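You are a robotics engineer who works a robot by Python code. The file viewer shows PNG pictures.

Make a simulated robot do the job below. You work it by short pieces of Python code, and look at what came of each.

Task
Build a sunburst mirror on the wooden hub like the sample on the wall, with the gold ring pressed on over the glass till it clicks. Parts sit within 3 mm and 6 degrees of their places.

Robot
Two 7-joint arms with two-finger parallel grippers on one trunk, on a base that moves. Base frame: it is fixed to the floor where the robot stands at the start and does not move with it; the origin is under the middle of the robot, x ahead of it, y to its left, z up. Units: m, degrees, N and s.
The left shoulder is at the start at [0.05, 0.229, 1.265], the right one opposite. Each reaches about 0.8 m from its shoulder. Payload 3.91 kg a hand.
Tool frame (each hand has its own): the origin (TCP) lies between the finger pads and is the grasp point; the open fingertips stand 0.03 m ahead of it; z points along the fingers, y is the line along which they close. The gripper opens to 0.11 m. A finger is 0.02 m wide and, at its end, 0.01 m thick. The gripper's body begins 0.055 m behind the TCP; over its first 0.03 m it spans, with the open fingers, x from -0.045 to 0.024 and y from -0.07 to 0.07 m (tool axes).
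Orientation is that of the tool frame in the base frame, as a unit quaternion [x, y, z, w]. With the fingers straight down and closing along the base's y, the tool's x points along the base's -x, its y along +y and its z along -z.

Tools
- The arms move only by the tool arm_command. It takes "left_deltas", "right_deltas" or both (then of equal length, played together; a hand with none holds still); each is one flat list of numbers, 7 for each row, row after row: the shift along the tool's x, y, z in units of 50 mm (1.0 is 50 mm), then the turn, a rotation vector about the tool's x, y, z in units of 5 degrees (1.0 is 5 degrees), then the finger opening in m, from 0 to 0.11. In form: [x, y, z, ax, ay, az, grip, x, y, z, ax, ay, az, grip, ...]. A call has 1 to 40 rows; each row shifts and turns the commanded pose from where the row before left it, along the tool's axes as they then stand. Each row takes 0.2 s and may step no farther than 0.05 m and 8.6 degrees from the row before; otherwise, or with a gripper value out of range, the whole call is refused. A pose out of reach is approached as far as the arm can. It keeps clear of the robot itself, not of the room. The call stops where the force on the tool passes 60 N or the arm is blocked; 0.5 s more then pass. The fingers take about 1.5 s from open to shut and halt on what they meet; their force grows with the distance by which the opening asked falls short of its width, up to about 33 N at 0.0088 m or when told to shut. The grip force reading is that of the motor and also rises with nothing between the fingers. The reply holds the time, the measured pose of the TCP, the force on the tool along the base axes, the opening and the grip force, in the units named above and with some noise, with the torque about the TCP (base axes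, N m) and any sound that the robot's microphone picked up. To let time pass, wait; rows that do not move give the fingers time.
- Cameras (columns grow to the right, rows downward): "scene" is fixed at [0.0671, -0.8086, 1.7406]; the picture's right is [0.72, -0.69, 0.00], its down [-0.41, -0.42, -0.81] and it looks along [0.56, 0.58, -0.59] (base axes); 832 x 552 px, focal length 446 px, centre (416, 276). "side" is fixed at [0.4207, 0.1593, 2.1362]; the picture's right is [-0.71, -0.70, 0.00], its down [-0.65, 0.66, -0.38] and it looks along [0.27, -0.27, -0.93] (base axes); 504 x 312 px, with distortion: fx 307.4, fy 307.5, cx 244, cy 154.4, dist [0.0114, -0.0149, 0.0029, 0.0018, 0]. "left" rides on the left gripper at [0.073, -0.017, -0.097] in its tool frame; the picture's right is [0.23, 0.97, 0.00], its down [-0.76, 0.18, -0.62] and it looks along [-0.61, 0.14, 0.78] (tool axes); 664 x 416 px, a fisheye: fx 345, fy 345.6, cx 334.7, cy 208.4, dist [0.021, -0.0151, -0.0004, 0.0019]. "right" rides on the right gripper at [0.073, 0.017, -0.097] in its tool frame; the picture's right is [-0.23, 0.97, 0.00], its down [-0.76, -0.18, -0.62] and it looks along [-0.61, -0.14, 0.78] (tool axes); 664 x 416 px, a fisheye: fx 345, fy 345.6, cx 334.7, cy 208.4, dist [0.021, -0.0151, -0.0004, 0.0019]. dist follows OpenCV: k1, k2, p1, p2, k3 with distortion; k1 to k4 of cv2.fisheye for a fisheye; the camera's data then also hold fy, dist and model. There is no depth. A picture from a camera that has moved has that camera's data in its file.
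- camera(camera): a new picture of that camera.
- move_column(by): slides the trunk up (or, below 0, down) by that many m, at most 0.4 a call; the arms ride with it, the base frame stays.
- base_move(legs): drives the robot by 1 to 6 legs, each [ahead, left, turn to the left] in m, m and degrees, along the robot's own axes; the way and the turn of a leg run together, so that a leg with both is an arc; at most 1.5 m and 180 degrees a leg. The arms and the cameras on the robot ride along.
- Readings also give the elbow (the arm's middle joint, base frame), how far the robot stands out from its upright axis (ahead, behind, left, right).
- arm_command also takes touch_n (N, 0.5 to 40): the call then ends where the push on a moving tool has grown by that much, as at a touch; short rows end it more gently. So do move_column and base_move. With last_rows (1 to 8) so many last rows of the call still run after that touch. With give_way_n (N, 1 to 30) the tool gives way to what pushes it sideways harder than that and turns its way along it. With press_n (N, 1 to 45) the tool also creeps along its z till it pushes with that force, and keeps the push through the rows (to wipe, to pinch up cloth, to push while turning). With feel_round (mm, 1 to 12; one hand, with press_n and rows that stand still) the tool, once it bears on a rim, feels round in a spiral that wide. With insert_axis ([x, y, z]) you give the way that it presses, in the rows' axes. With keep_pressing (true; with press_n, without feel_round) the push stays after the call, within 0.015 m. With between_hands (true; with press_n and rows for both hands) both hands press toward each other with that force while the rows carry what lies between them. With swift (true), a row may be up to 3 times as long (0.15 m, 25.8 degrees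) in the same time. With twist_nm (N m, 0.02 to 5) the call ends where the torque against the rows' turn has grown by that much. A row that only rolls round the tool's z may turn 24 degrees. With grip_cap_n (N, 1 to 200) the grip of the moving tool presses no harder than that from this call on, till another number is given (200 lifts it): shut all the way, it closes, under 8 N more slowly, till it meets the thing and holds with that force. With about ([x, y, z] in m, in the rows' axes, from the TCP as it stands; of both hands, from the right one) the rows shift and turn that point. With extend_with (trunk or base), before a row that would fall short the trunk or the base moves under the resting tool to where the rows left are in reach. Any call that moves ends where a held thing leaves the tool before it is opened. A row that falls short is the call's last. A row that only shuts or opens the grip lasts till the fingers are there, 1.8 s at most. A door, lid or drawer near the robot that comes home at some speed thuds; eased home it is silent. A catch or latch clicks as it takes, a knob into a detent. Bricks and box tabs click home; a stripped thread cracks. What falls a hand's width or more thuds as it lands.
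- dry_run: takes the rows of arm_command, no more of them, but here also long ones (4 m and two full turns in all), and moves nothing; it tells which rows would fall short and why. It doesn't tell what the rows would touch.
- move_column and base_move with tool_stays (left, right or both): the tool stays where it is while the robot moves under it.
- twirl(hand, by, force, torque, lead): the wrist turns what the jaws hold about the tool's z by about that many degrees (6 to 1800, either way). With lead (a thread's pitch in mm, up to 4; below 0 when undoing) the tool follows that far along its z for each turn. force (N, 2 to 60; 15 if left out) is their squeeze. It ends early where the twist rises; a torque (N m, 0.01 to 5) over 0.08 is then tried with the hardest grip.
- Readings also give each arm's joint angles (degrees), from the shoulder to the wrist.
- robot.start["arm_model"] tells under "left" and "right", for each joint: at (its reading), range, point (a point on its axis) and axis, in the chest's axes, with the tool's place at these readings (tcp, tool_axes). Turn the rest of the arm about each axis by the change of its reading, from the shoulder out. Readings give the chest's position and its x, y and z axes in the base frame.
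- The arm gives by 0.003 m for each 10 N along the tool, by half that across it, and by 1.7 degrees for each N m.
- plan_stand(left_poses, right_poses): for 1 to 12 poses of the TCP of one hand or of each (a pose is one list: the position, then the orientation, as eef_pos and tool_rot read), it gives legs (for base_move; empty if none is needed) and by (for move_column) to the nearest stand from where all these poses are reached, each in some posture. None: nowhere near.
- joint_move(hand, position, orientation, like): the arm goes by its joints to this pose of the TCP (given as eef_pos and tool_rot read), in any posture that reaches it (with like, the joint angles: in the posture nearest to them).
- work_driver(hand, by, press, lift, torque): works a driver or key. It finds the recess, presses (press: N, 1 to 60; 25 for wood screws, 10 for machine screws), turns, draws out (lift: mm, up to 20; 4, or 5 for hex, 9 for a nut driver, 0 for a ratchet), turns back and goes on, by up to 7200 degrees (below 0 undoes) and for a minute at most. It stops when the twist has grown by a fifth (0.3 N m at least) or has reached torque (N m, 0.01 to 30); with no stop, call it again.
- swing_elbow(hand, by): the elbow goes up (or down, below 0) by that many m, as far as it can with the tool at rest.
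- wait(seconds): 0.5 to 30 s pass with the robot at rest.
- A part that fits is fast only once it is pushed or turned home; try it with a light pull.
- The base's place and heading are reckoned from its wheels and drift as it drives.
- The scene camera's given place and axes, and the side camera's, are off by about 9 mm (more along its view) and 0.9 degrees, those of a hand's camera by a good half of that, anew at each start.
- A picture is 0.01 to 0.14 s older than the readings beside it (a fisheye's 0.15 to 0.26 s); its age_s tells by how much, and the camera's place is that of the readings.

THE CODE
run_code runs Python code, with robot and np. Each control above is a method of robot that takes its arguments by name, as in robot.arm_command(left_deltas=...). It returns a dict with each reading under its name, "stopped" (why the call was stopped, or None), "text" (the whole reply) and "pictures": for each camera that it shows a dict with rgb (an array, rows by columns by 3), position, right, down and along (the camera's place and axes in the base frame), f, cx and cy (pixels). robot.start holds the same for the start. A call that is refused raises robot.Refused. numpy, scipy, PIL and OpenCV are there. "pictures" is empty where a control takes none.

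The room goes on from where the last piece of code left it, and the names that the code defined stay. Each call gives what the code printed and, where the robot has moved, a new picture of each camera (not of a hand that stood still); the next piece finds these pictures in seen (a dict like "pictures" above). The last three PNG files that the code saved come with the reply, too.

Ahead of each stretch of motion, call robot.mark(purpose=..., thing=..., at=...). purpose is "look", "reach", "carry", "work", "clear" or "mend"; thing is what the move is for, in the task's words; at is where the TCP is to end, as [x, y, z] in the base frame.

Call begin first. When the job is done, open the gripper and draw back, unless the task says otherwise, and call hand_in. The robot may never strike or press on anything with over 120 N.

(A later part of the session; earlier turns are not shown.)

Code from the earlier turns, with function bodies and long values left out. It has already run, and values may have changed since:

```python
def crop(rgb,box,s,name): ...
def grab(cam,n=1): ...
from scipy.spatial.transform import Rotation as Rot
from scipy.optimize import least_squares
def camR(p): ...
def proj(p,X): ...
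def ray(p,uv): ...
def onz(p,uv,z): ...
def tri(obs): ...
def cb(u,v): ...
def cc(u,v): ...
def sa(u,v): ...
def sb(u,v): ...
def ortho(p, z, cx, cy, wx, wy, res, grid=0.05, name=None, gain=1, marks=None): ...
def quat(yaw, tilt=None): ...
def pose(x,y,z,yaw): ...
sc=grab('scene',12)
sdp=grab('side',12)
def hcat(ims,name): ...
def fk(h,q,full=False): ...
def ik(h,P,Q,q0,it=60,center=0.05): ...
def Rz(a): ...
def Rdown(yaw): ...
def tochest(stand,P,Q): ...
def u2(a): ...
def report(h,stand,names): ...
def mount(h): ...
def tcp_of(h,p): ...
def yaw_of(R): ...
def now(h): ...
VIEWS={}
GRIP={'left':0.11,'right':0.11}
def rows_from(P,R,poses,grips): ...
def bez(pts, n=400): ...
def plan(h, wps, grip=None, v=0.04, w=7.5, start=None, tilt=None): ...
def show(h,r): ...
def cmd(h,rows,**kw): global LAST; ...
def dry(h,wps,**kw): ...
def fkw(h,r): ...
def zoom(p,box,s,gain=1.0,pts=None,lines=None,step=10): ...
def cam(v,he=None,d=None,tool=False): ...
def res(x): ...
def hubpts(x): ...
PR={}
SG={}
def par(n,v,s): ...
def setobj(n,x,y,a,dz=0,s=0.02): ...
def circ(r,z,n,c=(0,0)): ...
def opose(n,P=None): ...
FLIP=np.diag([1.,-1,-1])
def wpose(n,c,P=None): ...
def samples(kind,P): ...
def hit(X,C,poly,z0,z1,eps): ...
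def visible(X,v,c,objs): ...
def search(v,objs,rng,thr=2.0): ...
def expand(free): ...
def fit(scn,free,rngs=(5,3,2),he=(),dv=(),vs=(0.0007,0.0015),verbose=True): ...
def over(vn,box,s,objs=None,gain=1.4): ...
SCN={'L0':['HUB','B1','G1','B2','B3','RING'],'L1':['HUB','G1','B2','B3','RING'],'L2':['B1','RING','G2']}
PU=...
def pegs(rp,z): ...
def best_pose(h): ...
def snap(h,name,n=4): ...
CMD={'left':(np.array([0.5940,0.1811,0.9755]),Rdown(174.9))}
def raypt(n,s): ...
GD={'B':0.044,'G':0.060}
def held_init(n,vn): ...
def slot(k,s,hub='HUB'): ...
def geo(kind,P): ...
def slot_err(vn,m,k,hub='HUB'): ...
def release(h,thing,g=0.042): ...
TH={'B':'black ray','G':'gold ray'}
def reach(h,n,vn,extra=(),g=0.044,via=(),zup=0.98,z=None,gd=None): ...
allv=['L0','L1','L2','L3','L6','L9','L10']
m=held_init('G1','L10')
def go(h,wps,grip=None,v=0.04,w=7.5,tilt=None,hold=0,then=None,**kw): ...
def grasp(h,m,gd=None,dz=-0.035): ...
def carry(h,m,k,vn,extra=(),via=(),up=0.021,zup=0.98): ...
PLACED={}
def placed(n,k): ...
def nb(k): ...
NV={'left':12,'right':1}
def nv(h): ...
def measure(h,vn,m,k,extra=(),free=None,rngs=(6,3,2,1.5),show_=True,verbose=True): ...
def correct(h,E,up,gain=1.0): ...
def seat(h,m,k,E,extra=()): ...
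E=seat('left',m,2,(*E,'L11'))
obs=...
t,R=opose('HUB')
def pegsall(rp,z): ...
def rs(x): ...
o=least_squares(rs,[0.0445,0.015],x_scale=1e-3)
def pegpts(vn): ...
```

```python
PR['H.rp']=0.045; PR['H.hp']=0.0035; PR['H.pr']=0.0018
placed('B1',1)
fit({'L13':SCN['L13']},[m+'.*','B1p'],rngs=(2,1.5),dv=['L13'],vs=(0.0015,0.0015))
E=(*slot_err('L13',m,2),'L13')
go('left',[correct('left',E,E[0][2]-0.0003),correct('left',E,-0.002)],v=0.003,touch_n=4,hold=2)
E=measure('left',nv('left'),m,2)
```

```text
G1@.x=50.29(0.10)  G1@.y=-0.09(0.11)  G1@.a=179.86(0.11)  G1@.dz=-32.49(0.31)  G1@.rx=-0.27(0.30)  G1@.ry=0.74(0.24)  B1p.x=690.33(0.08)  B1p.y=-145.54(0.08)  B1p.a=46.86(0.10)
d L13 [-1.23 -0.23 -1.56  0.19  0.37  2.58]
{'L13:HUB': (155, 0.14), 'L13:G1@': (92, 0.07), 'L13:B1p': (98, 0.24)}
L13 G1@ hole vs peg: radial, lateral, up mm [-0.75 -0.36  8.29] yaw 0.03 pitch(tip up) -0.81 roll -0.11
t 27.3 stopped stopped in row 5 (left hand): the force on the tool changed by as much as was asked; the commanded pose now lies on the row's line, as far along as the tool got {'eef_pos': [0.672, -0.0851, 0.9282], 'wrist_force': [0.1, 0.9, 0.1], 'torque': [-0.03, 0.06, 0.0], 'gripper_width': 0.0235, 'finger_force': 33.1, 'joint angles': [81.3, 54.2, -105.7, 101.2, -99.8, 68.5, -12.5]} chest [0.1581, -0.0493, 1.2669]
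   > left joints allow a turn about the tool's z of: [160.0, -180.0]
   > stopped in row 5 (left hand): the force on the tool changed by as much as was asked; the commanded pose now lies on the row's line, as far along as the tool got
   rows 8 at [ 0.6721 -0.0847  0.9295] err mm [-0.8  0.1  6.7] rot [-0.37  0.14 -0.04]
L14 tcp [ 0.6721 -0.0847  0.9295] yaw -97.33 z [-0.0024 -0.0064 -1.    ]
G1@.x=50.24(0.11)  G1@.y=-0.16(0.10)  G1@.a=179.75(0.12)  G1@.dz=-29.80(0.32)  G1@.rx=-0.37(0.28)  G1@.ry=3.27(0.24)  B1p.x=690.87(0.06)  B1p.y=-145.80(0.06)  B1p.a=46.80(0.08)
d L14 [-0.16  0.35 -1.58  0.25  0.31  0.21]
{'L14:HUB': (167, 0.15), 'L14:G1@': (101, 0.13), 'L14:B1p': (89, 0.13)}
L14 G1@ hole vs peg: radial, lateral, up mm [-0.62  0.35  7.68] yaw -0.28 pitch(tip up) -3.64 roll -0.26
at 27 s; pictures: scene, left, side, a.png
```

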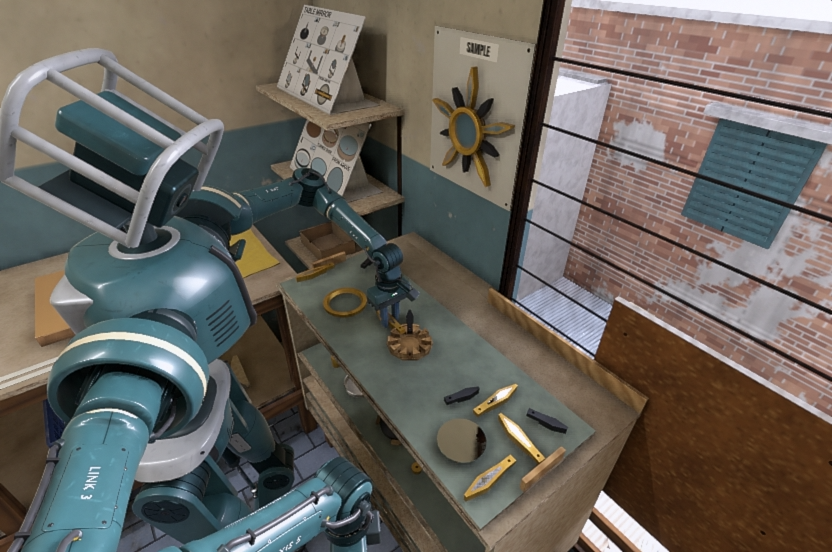

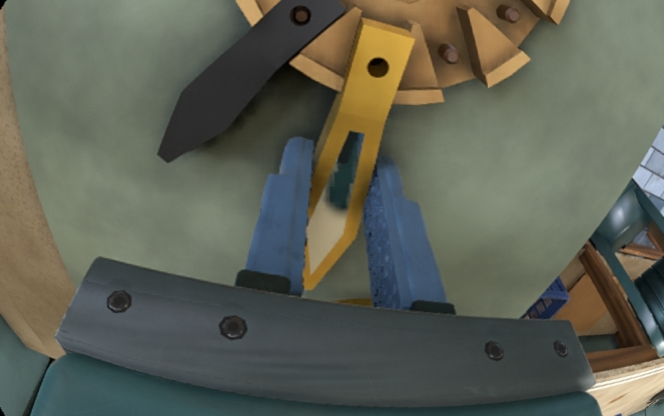

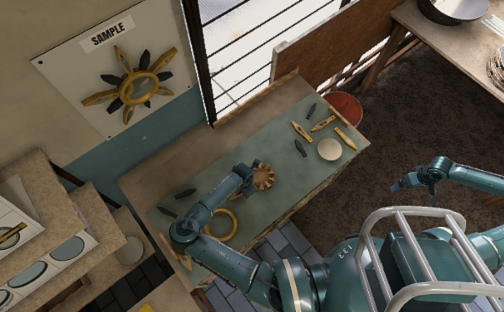

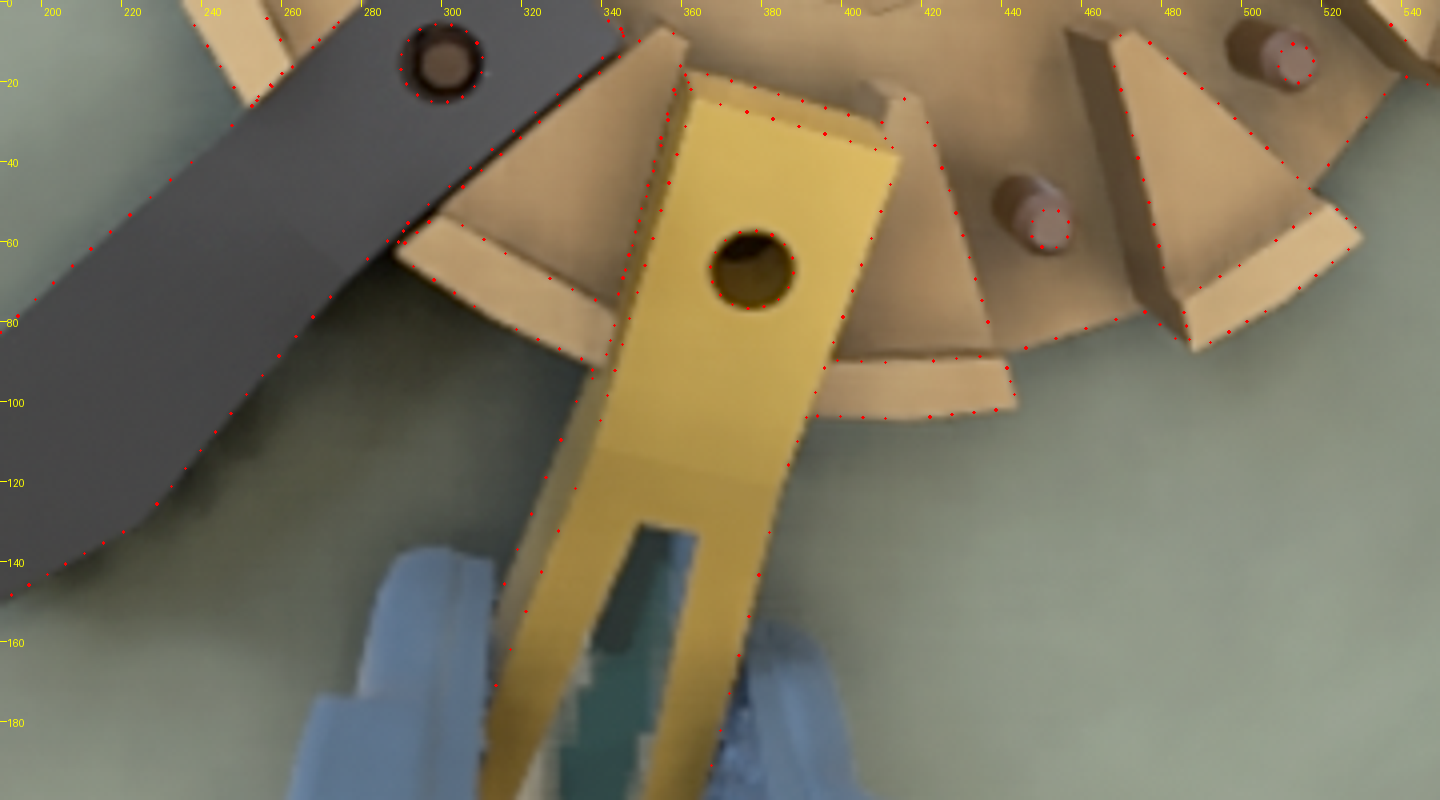

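```python
def go6(h,targets,step=0.003,hold=0,grip=None,**kw):
    P,R=CMD[h]; poses=[]
    for P1,R1 in targets:
        rv=Rot.from_matrix(R1@R.T).as_rotvec(); n=int(max(1,np.ceil(np.linalg.norm(P1-P)/step),np.ceil(np.linalg.norm(rv)*0.06/step)))
        poses+=[(P+(P1-P)*f,Rot.from_rotvec(rv*f).as_matrix()@R) for f in (np.arange(n)+1)/n]; P,R=P1,R1
    g=GRIP[h] if grip is None else grip
    rows=rows_from(*CMD[h],poses,[g]*len(poses))+[0,0,0,0,0,0,g]*hold
    Pm0,_=best_pose(h); P0,R0=CMD[h]
    r=cmd(h,rows,**kw); Pm,Rm=best_pose(h); CMD[h]=poses[-1]
    if r['stopped']:
        z=P0[2]+Pm[2]-Pm0[2]; i=int(np.argmin([abs(p[0][2]-z) for p in poses])); CMD[h]=(np.r_[poses[i][0][:2],Pm[2]],poses[i][1])
    print('   rows',len(rows)//7,'at',Pm,'err mm',((Pm-poses[-1][0])*1000).round(1),'rot',np.degrees(Rot.from_matrix(Rm@poses[-1][1].T).as_rotvec()).round(2)); return r
def corr6(h,E,up,gain=1.0,pitch=0.0,bias=0.0):
    e,ea,Rs,tb,vn=E; P,R=CMD[h]; c=cam(VIEWS[vn]); ea=ea if abs(ea)>0.3 else 0
    dR=Rz(-ea*gain)@Rot.from_rotvec(-Rs[:,1]*np.radians(pitch)).as_matrix()   # pitch>0 lifts the tip
    arm=tb-c['P']; d=Rs@np.array([-(e[0]-bias)*gain,-e[1]*gain,up-e[2]])+(arm-dR@arm)
    return P+d,dR@R
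robot.mark(purpose='mend',thing='gold ray',at=[*slot(2,0.05)[0],0.925])
go6('left',[corr6('left',E,0.0085,gain=0.9,pitch=3.3,bias=0.0001)],hold=2)
E=measure('left',nv('left'),m,2)
```

```text
t 28.1 stopped None {'eef_pos': [0.6727, -0.0851, 0.9319], 'wrist_force': [0.5, -0.5, -0.3], 'torque': [0.02, 0.01, 0.04], 'gripper_width': 0.0235, 'finger_force': 32.8, 'joint angles': [82.2, 52.2, -106.2, 100.3, -100.1, 72.0, -11.2]} chest [0.1582, -0.0492, 1.2669]
   > left_mean force: [-0.28, -0.34, -0.16]
   > right_mean force: [-0.01, -0.15, -0.13]
   > left joints allow a turn about the tool's z of: [160.0, -180.0]
   rows 4 at [ 0.6734 -0.0849  0.9327] err mm [ 0.3  0.7 -0.4] rot [-0.18 -0.21 -0.07]
L15 tcp [ 0.6734 -0.0849  0.9327] yaw -97.35 z [ 0.011   0.0539 -0.9985]
G1@.x=50.23(0.11)  G1@.y=-0.18(0.11)  G1@.a=179.71(0.12)  G1@.dz=-29.76(0.32)  G1@.rx=-0.27(0.30)  G1@.ry=3.21(0.24)  B1p.x=690.59(0.08)  B1p.y=-145.65(0.08)  B1p.a=46.85(0.09)
d L15 [-1.01 -0.06 -1.95 -0.15  1.23  1.59]
{'L15:HUB': (159, 0.15), 'L15:G1@': (94, 0.11), 'L15:B1p': (104, 0.3)}
L15 G1@ hole vs peg: radial, lateral, up mm [ 0.33 -0.29  7.56] yaw -0.28 pitch(tip up) -0.09 roll -0.41
at 28 s; pictures: scene, left, side, a.png
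```

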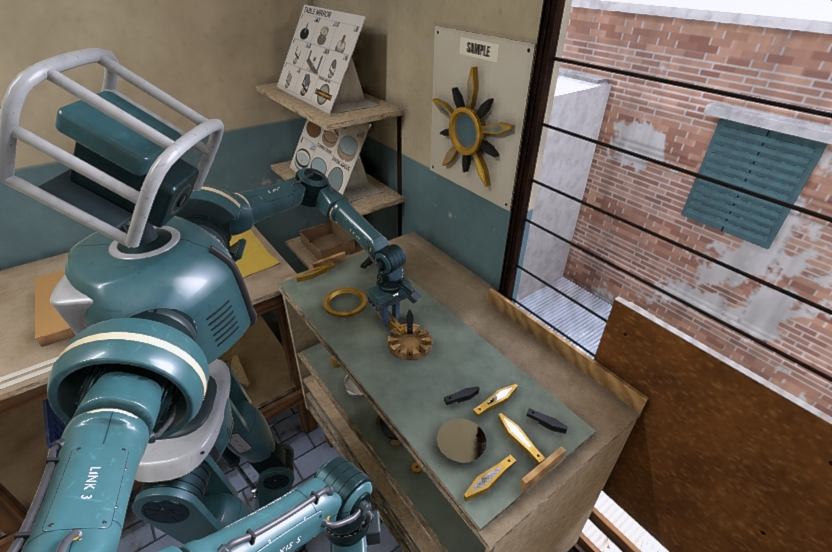

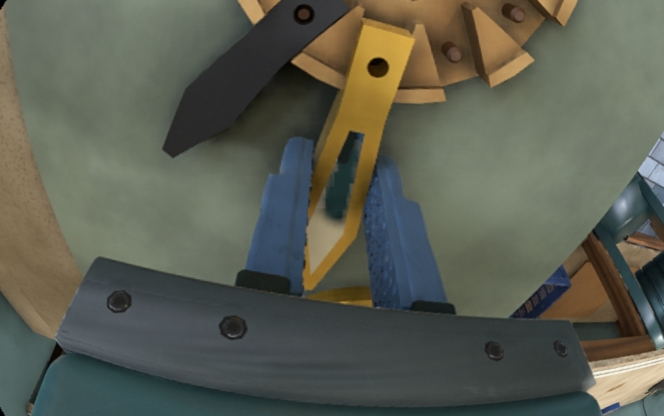

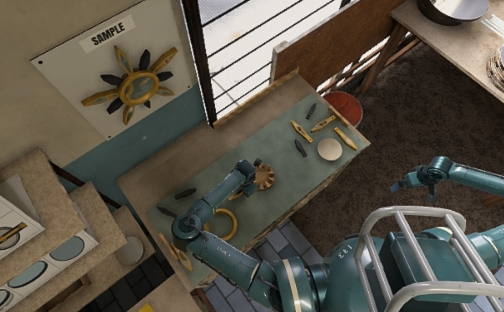

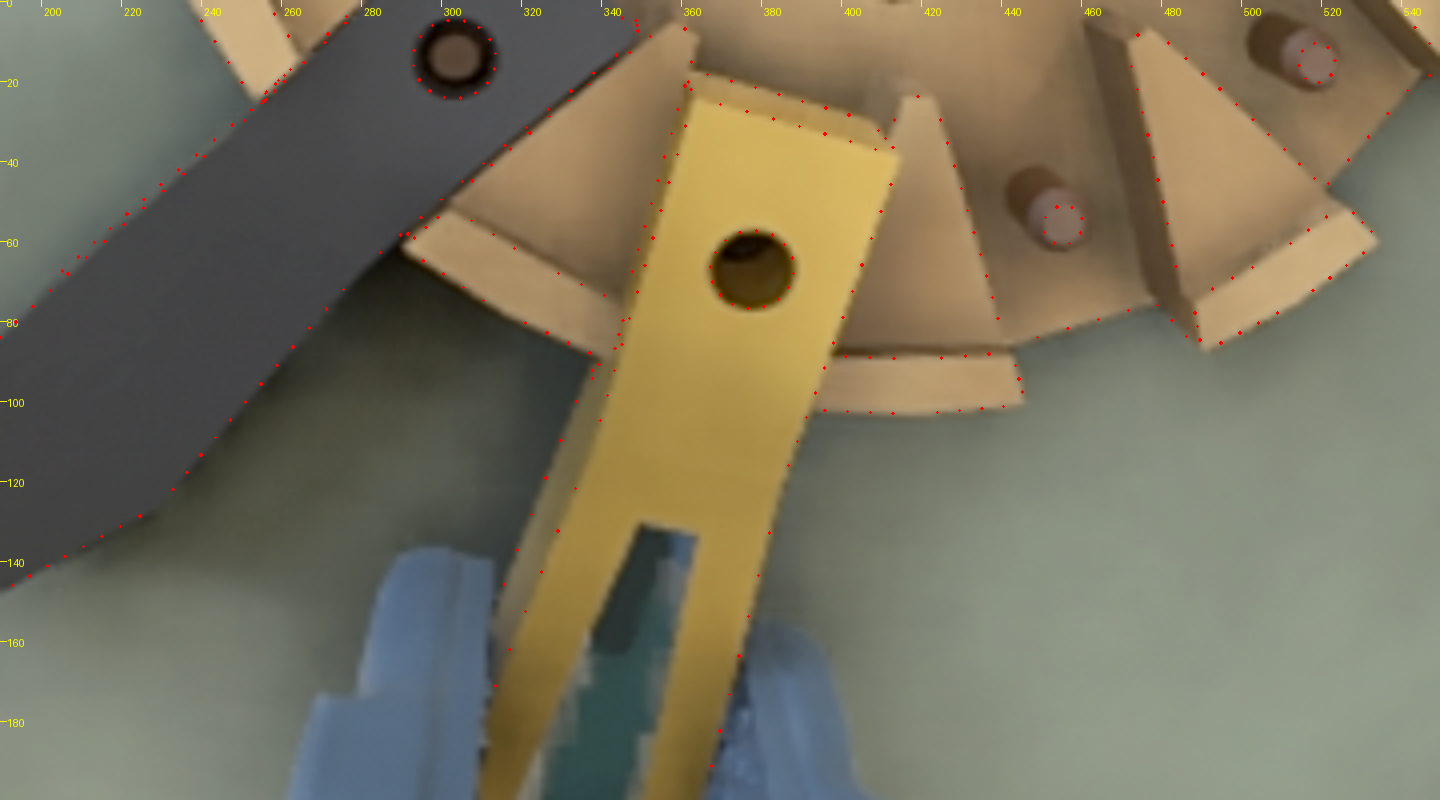

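```python
robot.mark(purpose='carry',thing='gold ray',at=[*slot(2,0.05)[0],0.925])
go6('left',[corr6('left',E,0.007,gain=0.6),corr6('left',E,-0.002,gain=0.6)],step=0.002,hold=2,touch_n=2.5)
E=measure('left',nv('left'),m,2)
```

```text
t 29.9 stopped stopped in row 7 (left hand): the force on the tool changed by as much as was asked; the commanded pose now lies on the row's line, as far along as the tool got {'eef_pos': [0.6739, -0.0842, 0.9248], 'wrist_force': [-0.2, 0.5, -0.4], 'torque': [0.06, 0.0, -0.01], 'gripper_width': 0.0235, 'finger_force': 33.3, 'joint angles': [81.3, 51.8, -106.4, 99.5, -100.6, 71.3, -11.3]} chest [0.1582, -0.0493, 1.2669]
   > left joints allow a turn about the tool's z of: [160.0, -180.0]
   > stopped in row 7 (left hand): the force on the tool changed by as much as was asked; the commanded pose now lies on the row's line, as far along as the tool got
   rows 8 at [ 0.6739 -0.0845  0.9252] err mm [1.  1.3 1.6] rot [-0.06 -0.1  -0.03]
L16 tcp [ 0.6739 -0.0845  0.9252] yaw -97.31 z [ 0.009   0.056  -0.9984]
G1@.x=49.95(0.17)  G1@.y=-0.37(0.13)  G1@.a=179.55(0.15)  G1@.dz=-30.54(0.43)  G1@.rx=-0.19(0.31)  G1@.ry=2.70(0.33)  B1p.x=690.37(0.08)  B1p.y=-145.56(0.07)  B1p.a=46.98(0.09)
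d L16 [-1.54 -0.38 -1.62  0.4  -0.71  4.29]
{'L16:HUB': (183, 0.19), 'L16:G1@': (80, 0.13), 'L16:B1p': (96, 0.24)}
L16 G1@ hole vs peg: radial, lateral, up mm [ 0.75 -0.23 -0.53] yaw -0.24 pitch(tip up) 0.57 roll -0.3
at 30 s; pictures: scene, left, side, a.png
```

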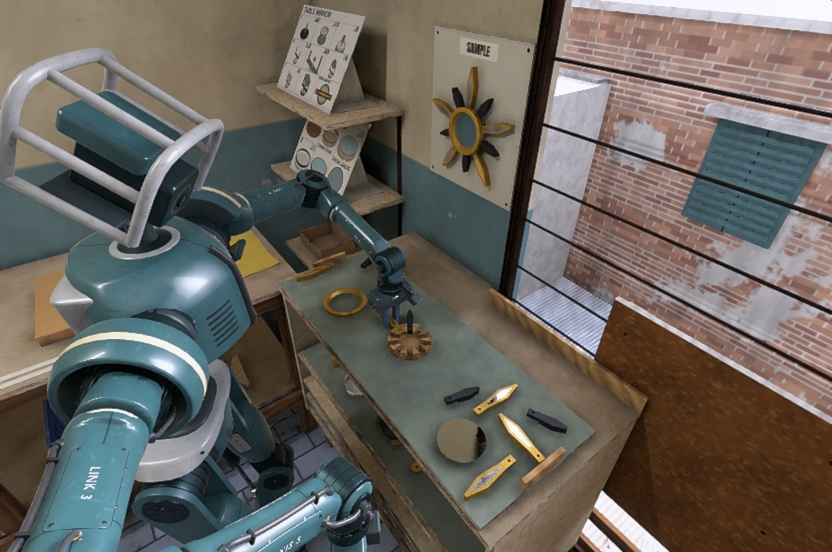

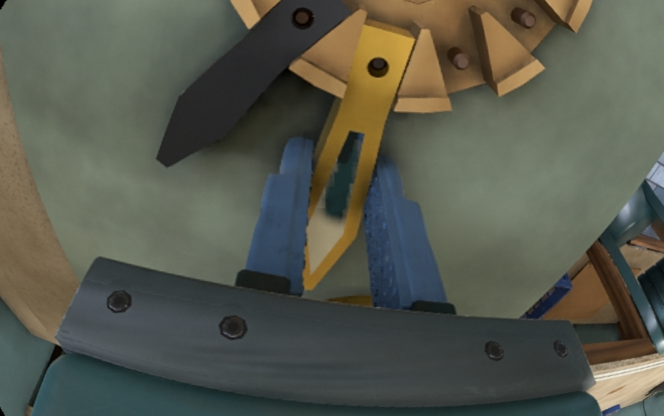

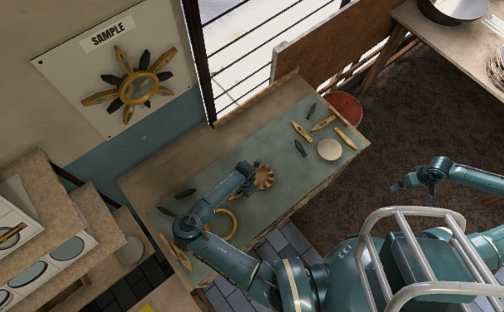

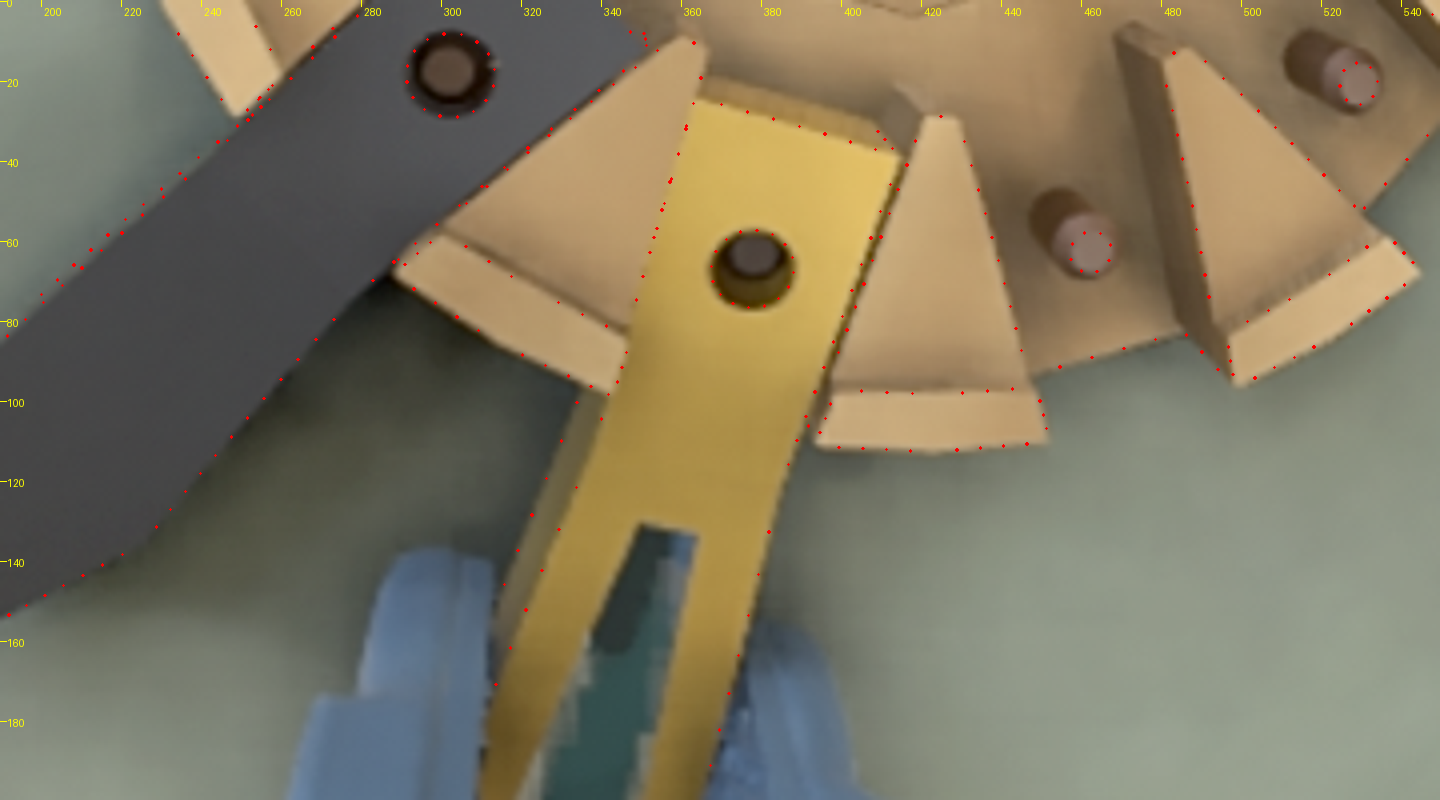

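```python
print(tri([(sc,(327,126)),(sdp,(73,216))]),tri([(sc,(337,219)),(sdp,(125,240))]))
print('batten',tri([(sc,cb(450,135)),(sdp,sa(180,562))]),tri([(sc,cb(258,205)),(sdp,sa(278,715))]))
placed('G1',2)
def dry_pp(h,n,k):
    xy=raypt(n,GD[n[0]]); a0=np.degrees(PR[n+'.a'])+180; xs,a=slot(k,GD[n[0]]); P=CMD[h][0]
    r=dry(h,[(P[0],P[1],0.98,None),(*xy,0.98,a0),(*xy,0.90,a0),(*xy,0.98,a0),(*xs,0.98,a+180),(*xs,0.925,a+180)],start=CMD[h])
    return 'every row is in reach' in r['text']
if dry_pp('left','B2',3):
    release('left','gold ray')
    m=reach('left','B2',nv('left'),['B3'])
```

```text
(array([0.8432, 0.372 , 1.3112]), [array([ 4.8, -2.3]), array([1.8, 5.9])]) (array([0.82  , 0.3648, 0.9912]), [array([ 0.7, -0.2]), array([0.2, 0.7])])
batten (array([0.7709, 0.268 , 0.9217]), [array([ 0.4, -0.1]), array([0.1, 0.3])]) (array([0.6551, 0.2845, 0.921 ]), [array([ 0.5, -0.1]), array([0.1, 0.4])])
15 every row is in reach
t 30.6 stopped None {'eef_pos': [0.6739, -0.0842, 0.9248], 'wrist_force': [0.0, 0.3, -0.3], 'torque': [-0.02, 0.0, 0.0], 'gripper_width': 0.0424, 'finger_force': 0.1, 'joint angles': [81.3, 51.8, -106.4, 99.5, -100.6, 71.3, -11.3]} chest [0.1582, -0.0493, 1.2669]
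   > left_mean force: [-0.5, -0.1, -0.03]
   > right_mean force: [0.04, -0.17, -0.29]
   > left joints allow a turn about the tool's z of: [160.0, -180.0]
t 34.0 stopped None {'eef_pos': [0.8373, 0.1998, 0.9238], 'wrist_force': [0.2, 0.7, 0.3], 'torque': [0.02, 0.0, 0.03], 'gripper_width': 0.0424, 'finger_force': 0.1, 'joint angles': [78.9, 74.9, -106.4, 65.1, -80.4, 63.9, -137.3]} chest [0.1582, -0.0493, 1.2669]
   > left joints allow a turn about the tool's z of: [30.0, -310.0]
   rows 15 at [0.8376 0.1997 0.9243] err mm [ 0.7  1.6 -1.5] rot [-0.42 -0.23 -0.24]
L17 tcp [0.8376 0.1997 0.9243] yaw -161.02 z [ 0.0039 -0.0074 -1.    ]

d L17 [-0.12 -0.28 -0.95  0.1   0.24  7.9 ]
{'L17:B2': (137, 0.34), 'L17:B3': (99, 0.14)}
in hand [ 44.99   0.65 -32.52] 179.79
at 34 s; pictures: scene, left, side, a.png
```

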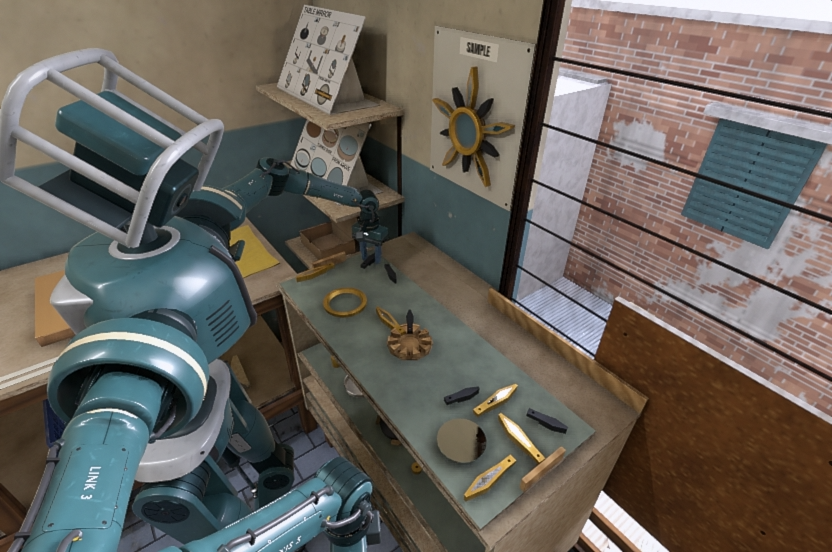

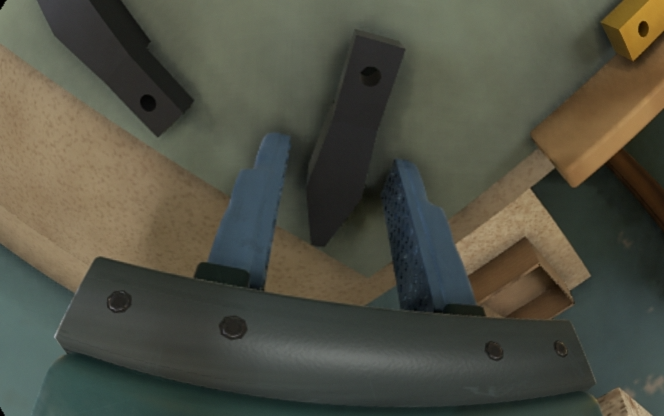

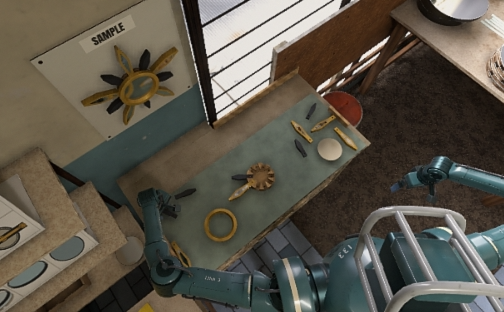

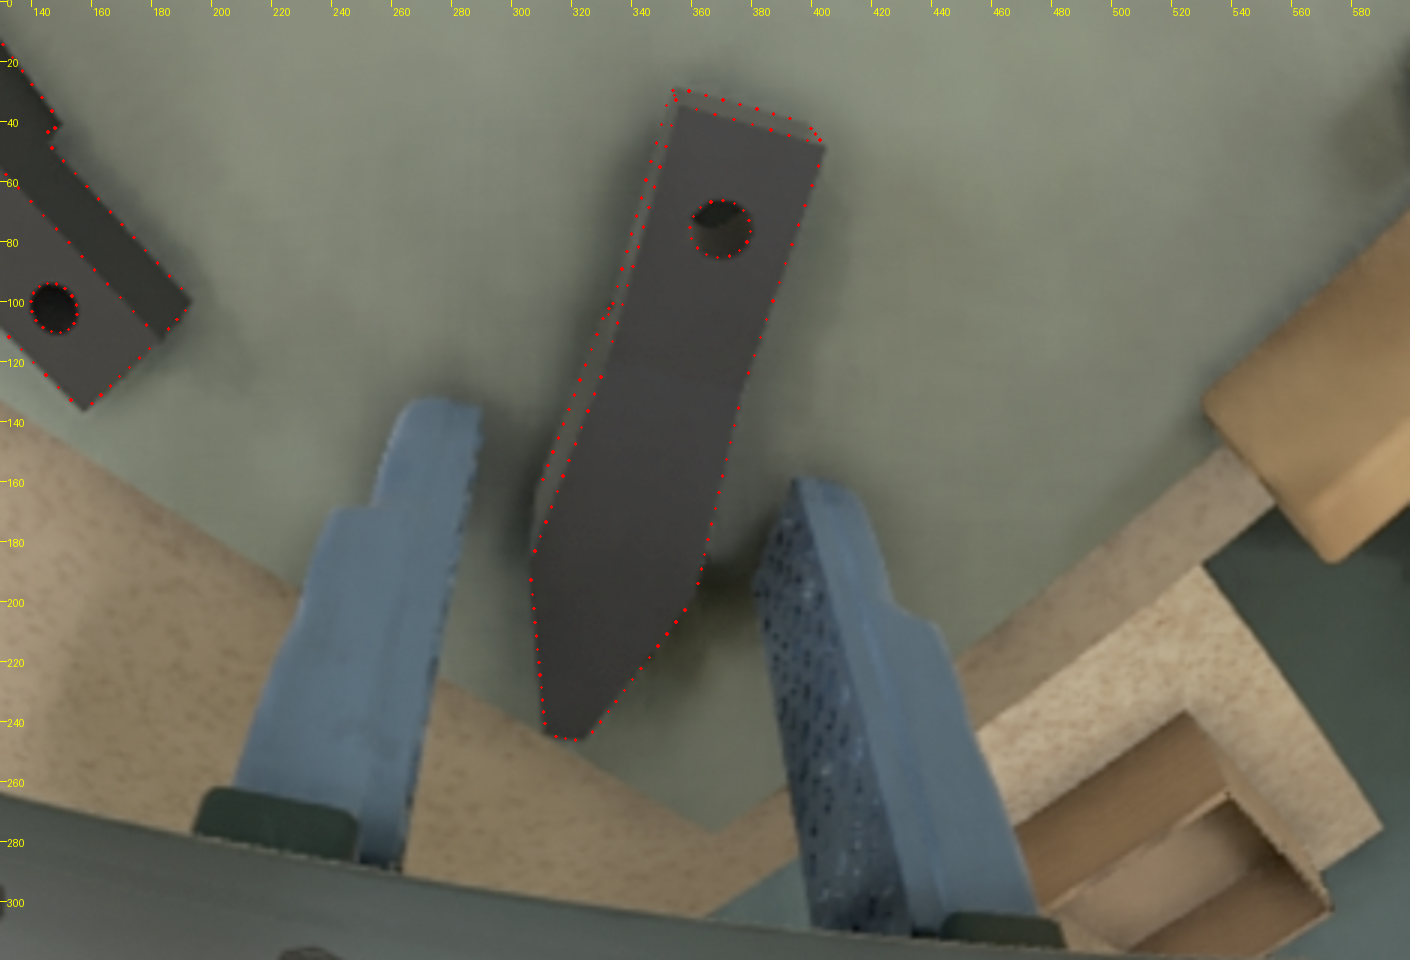

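```python
BIAS=0.00015
def pitch_of(m,vn): return np.degrees(wpose(m,cam(VIEWS[vn]))[1][2,0])
def seat(h,m,k,E,extra=()):
    for i in range(3):
        if abs(E[0][1])<0.0004 and abs(E[0][0]-BIAS)<0.0007 and abs(E[1])<0.8: break
        p=pitch_of(m,E[4]); go6(h,[corr6(h,E,0.0168,gain=0.8,bias=BIAS,pitch=-p if abs(p)>0.8 else 0)],step=0.01,hold=2); E=measure(h,nv(h),m,k,extra,verbose=False)
    if not(abs(E[0][1])<0.0005 and abs(E[0][0]-BIAS)<0.0009): print('NOT ALIGNED'); return E
    go6(h,[corr6(h,E,E[0][2]-0.001,gain=0.7,bias=BIAS),corr6(h,E,-0.003,gain=0.7,bias=BIAS)],step=0.003,touch_n=2.5,hold=2)
    return measure(h,nv(h),m,k,extra)
if grasp('left',m,dz=-0.034):
    E=carry('left',m,3,nv('left'))
    E=seat('left',m,3,E)
```

```text
t 34.7 stopped None {'eef_pos': [0.8373, 0.1996, 0.9238], 'wrist_force': [0.8, -0.3, 0.6], 'torque': [-0.04, 0.0, 0.01], 'gripper_width': 0.0205, 'finger_force': 33.4, 'joint angles': [78.9, 74.9, -106.4, 65.1, -80.3, 63.9, -137.4]} chest [0.1582, -0.0493, 1.2669]
   > left_mean force: [-0.1, 0.06, 0.07]
   > right_mean force: [-0.11, 0.15, 0.33]
   > left joints allow a turn about the tool's z of: [30.0, -310.0]
t 38.8 stopped None {'eef_pos': [0.6156, -0.0994, 0.9423], 'wrist_force': [-0.6, -0.5, -0.2], 'torque': [0.02, 0.0, 0.0], 'gripper_width': 0.0205, 'finger_force': 32.6, 'joint angles': [81.3, 53.0, -104.9, 111.4, -103.5, 71.6, 35.1]} chest [0.1583, -0.0493, 1.2671]
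   > left_mean force: [-0.2, 0.25, -0.38]
   > right_mean force: [0.05, -0.03, 0.03]
   > left joints allow a turn about the tool's z of: [210.0, -140.0]
   rows 20 at [ 0.6167 -0.0988  0.9429] err mm [-0.2  0.3 -0.7] rot [-0.2  -0.07 -0.26]
L18 tcp [ 0.6167 -0.0988  0.9429] yaw -61.55 z [ 0.0012 -0.0035 -1.    ]
B2@.x=45.41(0.13)  B2@.y=0.69(0.11)  B2@.a=180.78(0.09)  B2@.dz=-31.96(0.34)  B2@.rx=0.16(0.35)  B2@.ry=-0.03(0.24)  B1p.x=690.42(0.27)  B1p.y=-145.52(0.26)  B1p.a=46.90(0.31)  G1p.x=666.22(0.06)  G1p.y=-133.12(0.08)  G1p.a=82.69(0.07)
d L18 [-0.6   0.2  -1.34  0.6  -0.74  3.9 ]
{'L18:HUB': (171, 0.17), 'L18:B2@': (111, 0.15), 'L18:B1p': (19, 0.11), 'L18:G1p': (96, 0.11)}
L18 B2@ hole vs peg: radial, lateral, up mm [ 0.27 -0.25 19.  ] yaw 0.74 pitch(tip up) -0.17 roll 0.14
t 40.2 stopped stopped in row 4 (left hand): the force on the tool changed by as much as was asked; the commanded pose now lies on the row's line, as far along as the tool got {'eef_pos': [0.6184, -0.0964, 0.9396], 'wrist_force': [-0.1, -0.3, 0.2], 'torque': [-0.04, -0.01, 0.02], 'gripper_width': 0.0205, 'finger_force': 33.1, 'joint angles': [80.9, 53.1, -105.0, 111.1, -103.8, 71.2, 34.2]} chest [0.1582, -0.0493, 1.2671]
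   > left joints allow a turn about the tool's z of: [210.0, -140.0]
   > stopped in row 4 (left hand): the force on the tool changed by as much as was asked; the commanded pose now lies on the row's line, as far along as the tool got
   rows 11 at [ 0.6185 -0.097   0.9399] err mm [ 1.5  2.1 18.3] rot [-0.23 -0.08 -0.31]
L19 tcp [ 0.6185 -0.097   0.9399] yaw -62.12 z [ 0.0013 -0.0041 -1.    ]
B2@.x=45.45(0.16)  B2@.y=0.84(0.12)  B2@.a=180.90(0.09)  B2@.dz=-31.79(0.38)  B2@.rx=-0.09(0.37)  B2@.ry=0.17(0.26)  B1p.x=690.45(0.26)  B1p.y=-145.50(0.26)  B1p.a=46.89(0.31)  G1p.x=666.25(0.06)  G1p.y=-133.13(0.07)  G1p.a=82.68(0.07)
d L19 [-1.35 -0.34 -1.78  0.85 -0.61  3.47]
{'L19:HUB': (159, 0.18), 'L19:B2@': (111, 0.15), 'L19:B1p': (21, 0.07), 'L19:G1p': (97, 0.12)}
L19 B2@ hole vs peg: radial, lateral, up mm [ 0.83 -1.52 15.77] yaw 0.27 pitch(tip up) -0.39 roll -0.09
at 40 s; pictures: scene, left, side, a.png
```

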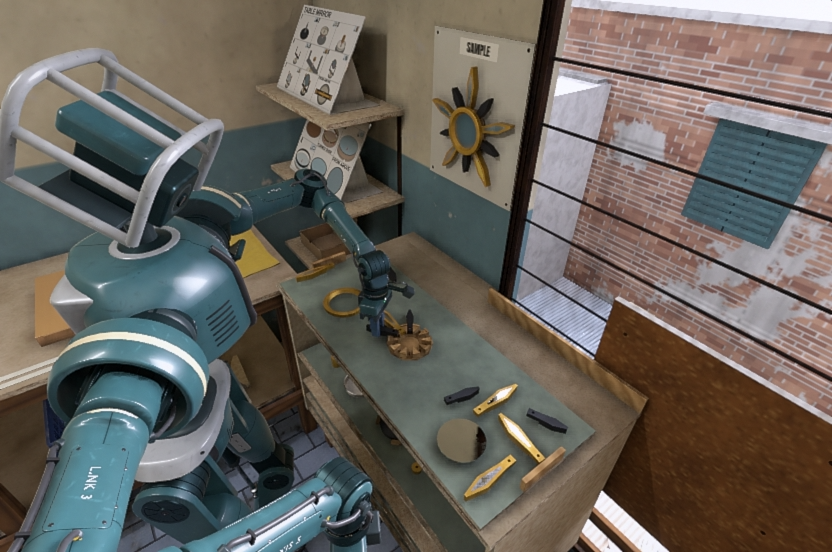

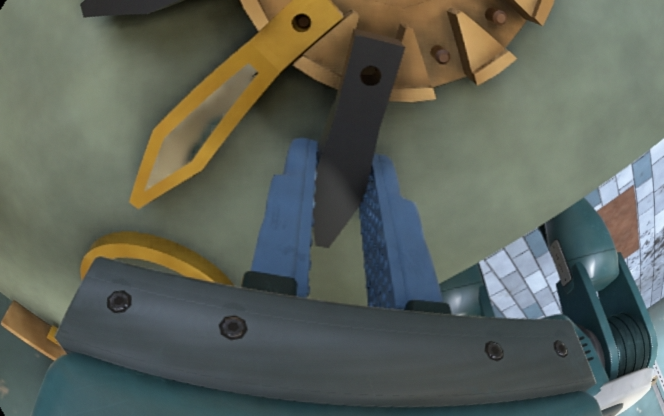

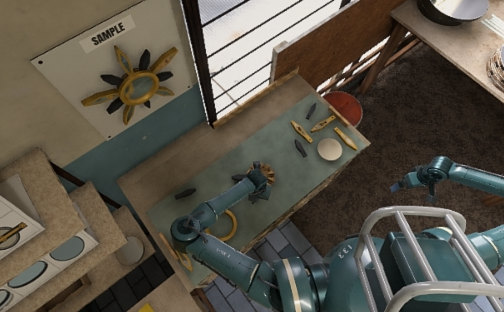

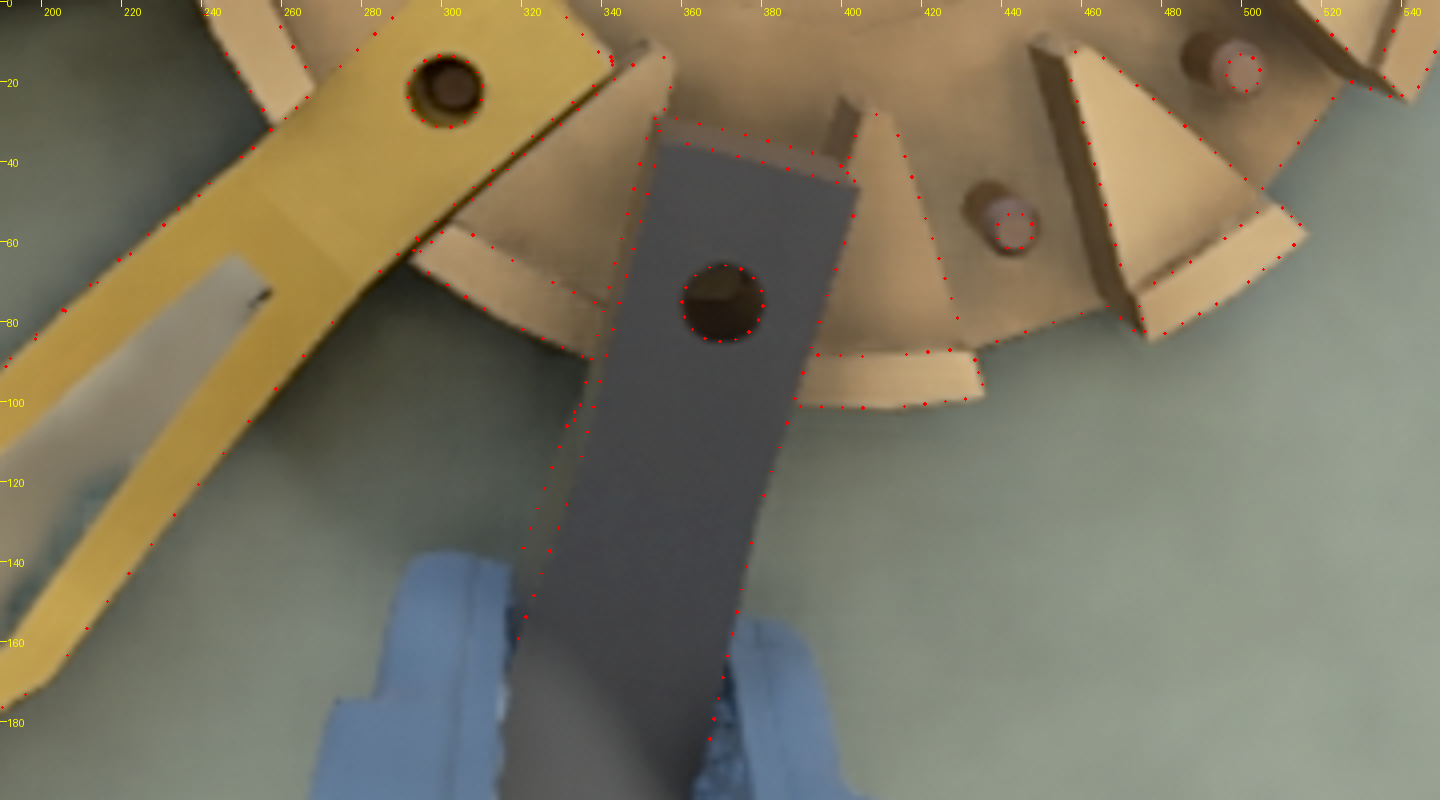

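```python
def seat(h,m,k,E,extra=()):
    for i in range(3):
        if i>0 and abs(E[0][1])<0.0004 and abs(E[0][0]-BIAS)<0.0007 and abs(E[1])<0.8: break
        p=pitch_of(m,E[4]); go6(h,[corr6(h,E,0.0168,gain=0.8,bias=BIAS,pitch=-p if abs(p)>0.8 else 0)],step=0.003,hold=2); E=measure(h,nv(h),m,k,extra,verbose=False)
    if not(abs(E[0][1])<0.0005 and abs(E[0][0]-BIAS)<0.0009): print('NOT ALIGNED'); return E
    go6(h,[corr6(h,E,E[0][2]-0.001,gain=0.7,bias=BIAS),corr6(h,E,-0.003,gain=0.7,bias=BIAS)],step=0.003,touch_n=2.5,hold=2)
    return measure(h,nv(h),m,k,extra)
E=seat('left',m,3,E)
```

```text
t 40.8 stopped None {'eef_pos': [0.6165, -0.0992, 0.9408], 'wrist_force': [0.7, -0.1, 0.4], 'torque': [-0.01, 0.0, -0.01], 'gripper_width': 0.0205, 'finger_force': 33.2, 'joint angles': [80.9, 52.7, -104.9, 111.0, -103.7, 71.4, 34.5]} chest [0.1583, -0.0492, 1.2671]
   > left_mean force: [-0.21, -0.09, 0.09]
   > right_mean force: [0.21, -0.01, 0.29]
   > left joints allow a turn about the tool's z of: [210.0, -140.0]
   rows 3 at [ 0.6172 -0.0991  0.9407] err mm [ 1.   1.  -0.2] rot [-0.17 -0.04 -0.29]
L20 tcp [ 0.6172 -0.0991  0.9407] yaw -62.09 z [ 0.0006 -0.0029 -1.    ]
L20 B2@ hole vs peg: radial, lateral, up mm [-1.    0.13 16.63] yaw 0.34 pitch(tip up) -0.36 roll -0.12
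t 41.5 stopped None {'eef_pos': [0.6185, -0.0973, 0.9404], 'wrist_force': [-0.6, 0.2, -0.2], 'torque': [-0.01, -0.03, 0.0], 'gripper_width': 0.0205, 'finger_force': 32.8, 'joint angles': [80.9, 53.0, -104.9, 111.2, -103.8, 71.4, 34.4]} chest [0.1583, -0.0493, 1.2672]
   > left_mean force: [-0.38, 0.16, -0.05]
   > right_mean force: [-0.14, -0.19, 0.27]
   > left joints allow a turn about the tool's z of: [210.0, -140.0]
   rows 3 at [ 0.6177 -0.0976  0.9408] err mm [ 1.6  1.5 -0.4] rot [-0.18 -0.08 -0.04]
L21 tcp [ 0.6177 -0.0976  0.9408] yaw -62.12 z [ 0.0014 -0.0032 -1.    ]
L21 B2@ hole vs peg: radial, lateral, up mm [ 0.27 -0.66 17.  ] yaw 0.34 pitch(tip up) -0.44 roll -0.39
t 42.2 stopped None {'eef_pos': [0.6184, -0.0972, 0.9402], 'wrist_force': [-0.2, 0.2, -0.6], 'torque': [0.02, 0.0, 0.05], 'gripper_width': 0.0205, 'finger_force': 33.0, 'joint angles': [80.9, 53.0, -104.9, 111.2, -103.8, 71.4, 33.9]} chest [0.1583, -0.0493, 1.2672]
   > left_mean force: [0.17, -0.18, 0.1]
   > right_mean force: [-0.27, -0.09, -0.12]
   > left joints allow a turn about the tool's z of: [200.0, -140.0]
   rows 3 at [ 0.6177 -0.0977  0.9408] err mm [ 1.8  1.7 -0.2] rot [-0.12 -0.06 -0.29]
L22 tcp [ 0.6177 -0.0977  0.9408] yaw -62.63 z [ 0.0011 -0.0021 -1.    ]
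L22 B2@ hole vs peg: radial, lateral, up mm [ 0.48 -0.03 16.5 ] yaw -0.24 pitch(tip up) -0.27 roll 0.12
t 44.5 stopped stopped in row 9 (left hand): the force on the tool changed by as much as was asked; the commanded pose now lies on the row's line, as far along as the tool got {'eef_pos': [0.6158, -0.0979, 0.9237], 'wrist_force': [0.3, 0.0, 0.9], 'torque': [0.04, 0.01, 0.0], 'gripper_width': 0.0205, 'finger_force': 32.8, 'joint angles': [79.0, 52.1, -105.4, 109.8, -105.4, 69.9, 34.2]} chest [0.1581, -0.0492, 1.2671]
   > left joints allow a turn about the tool's z of: [210.0, -140.0]
   > stopped in row 9 (left hand): the force on the tool changed by as much as was asked; the commanded pose now lies on the row's line, as far along as the tool got
   rows 10 at [ 0.6163 -0.0984  0.9247] err mm [0.4 1.2 3.3] rot [-0.09 -0.09 -0.26]
L23 tcp [ 0.6163 -0.0984  0.9247] yaw -62.61 z [ 0.0015 -0.0015 -1.    ]
B2@.x=45.43(0.15)  B2@.y=0.92(0.13)  B2@.a=180.93(0.09)  B2@.dz=-31.84(0.38)  B2@.rx=-0.25(0.37)  B2@.ry=0.07(0.26)  B1p.x=691.05(0.20)  B1p.y=-145.44(0.20)  B1p.a=46.66(0.22)  G1p.x=666.18(0.05)  G1p.y=-133.08(0.06)  G1p.a=82.10(0.06)
d L23 [-0.05 -0.12 -1.59  0.61  0.42  0.05]
{'L23:HUB': (187, 0.11), 'L23:B2@': (94, 0.18), 'L23:B1p': (29, 0.09), 'L23:G1p': (100, 0.11)}
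L23 B2@ hole vs peg: radial, lateral, up mm [0.25 0.33 0.59] yaw -0.38 pitch(tip up) -0.15 roll -0.28
at 45 s; pictures: scene, left, side, a.png
```

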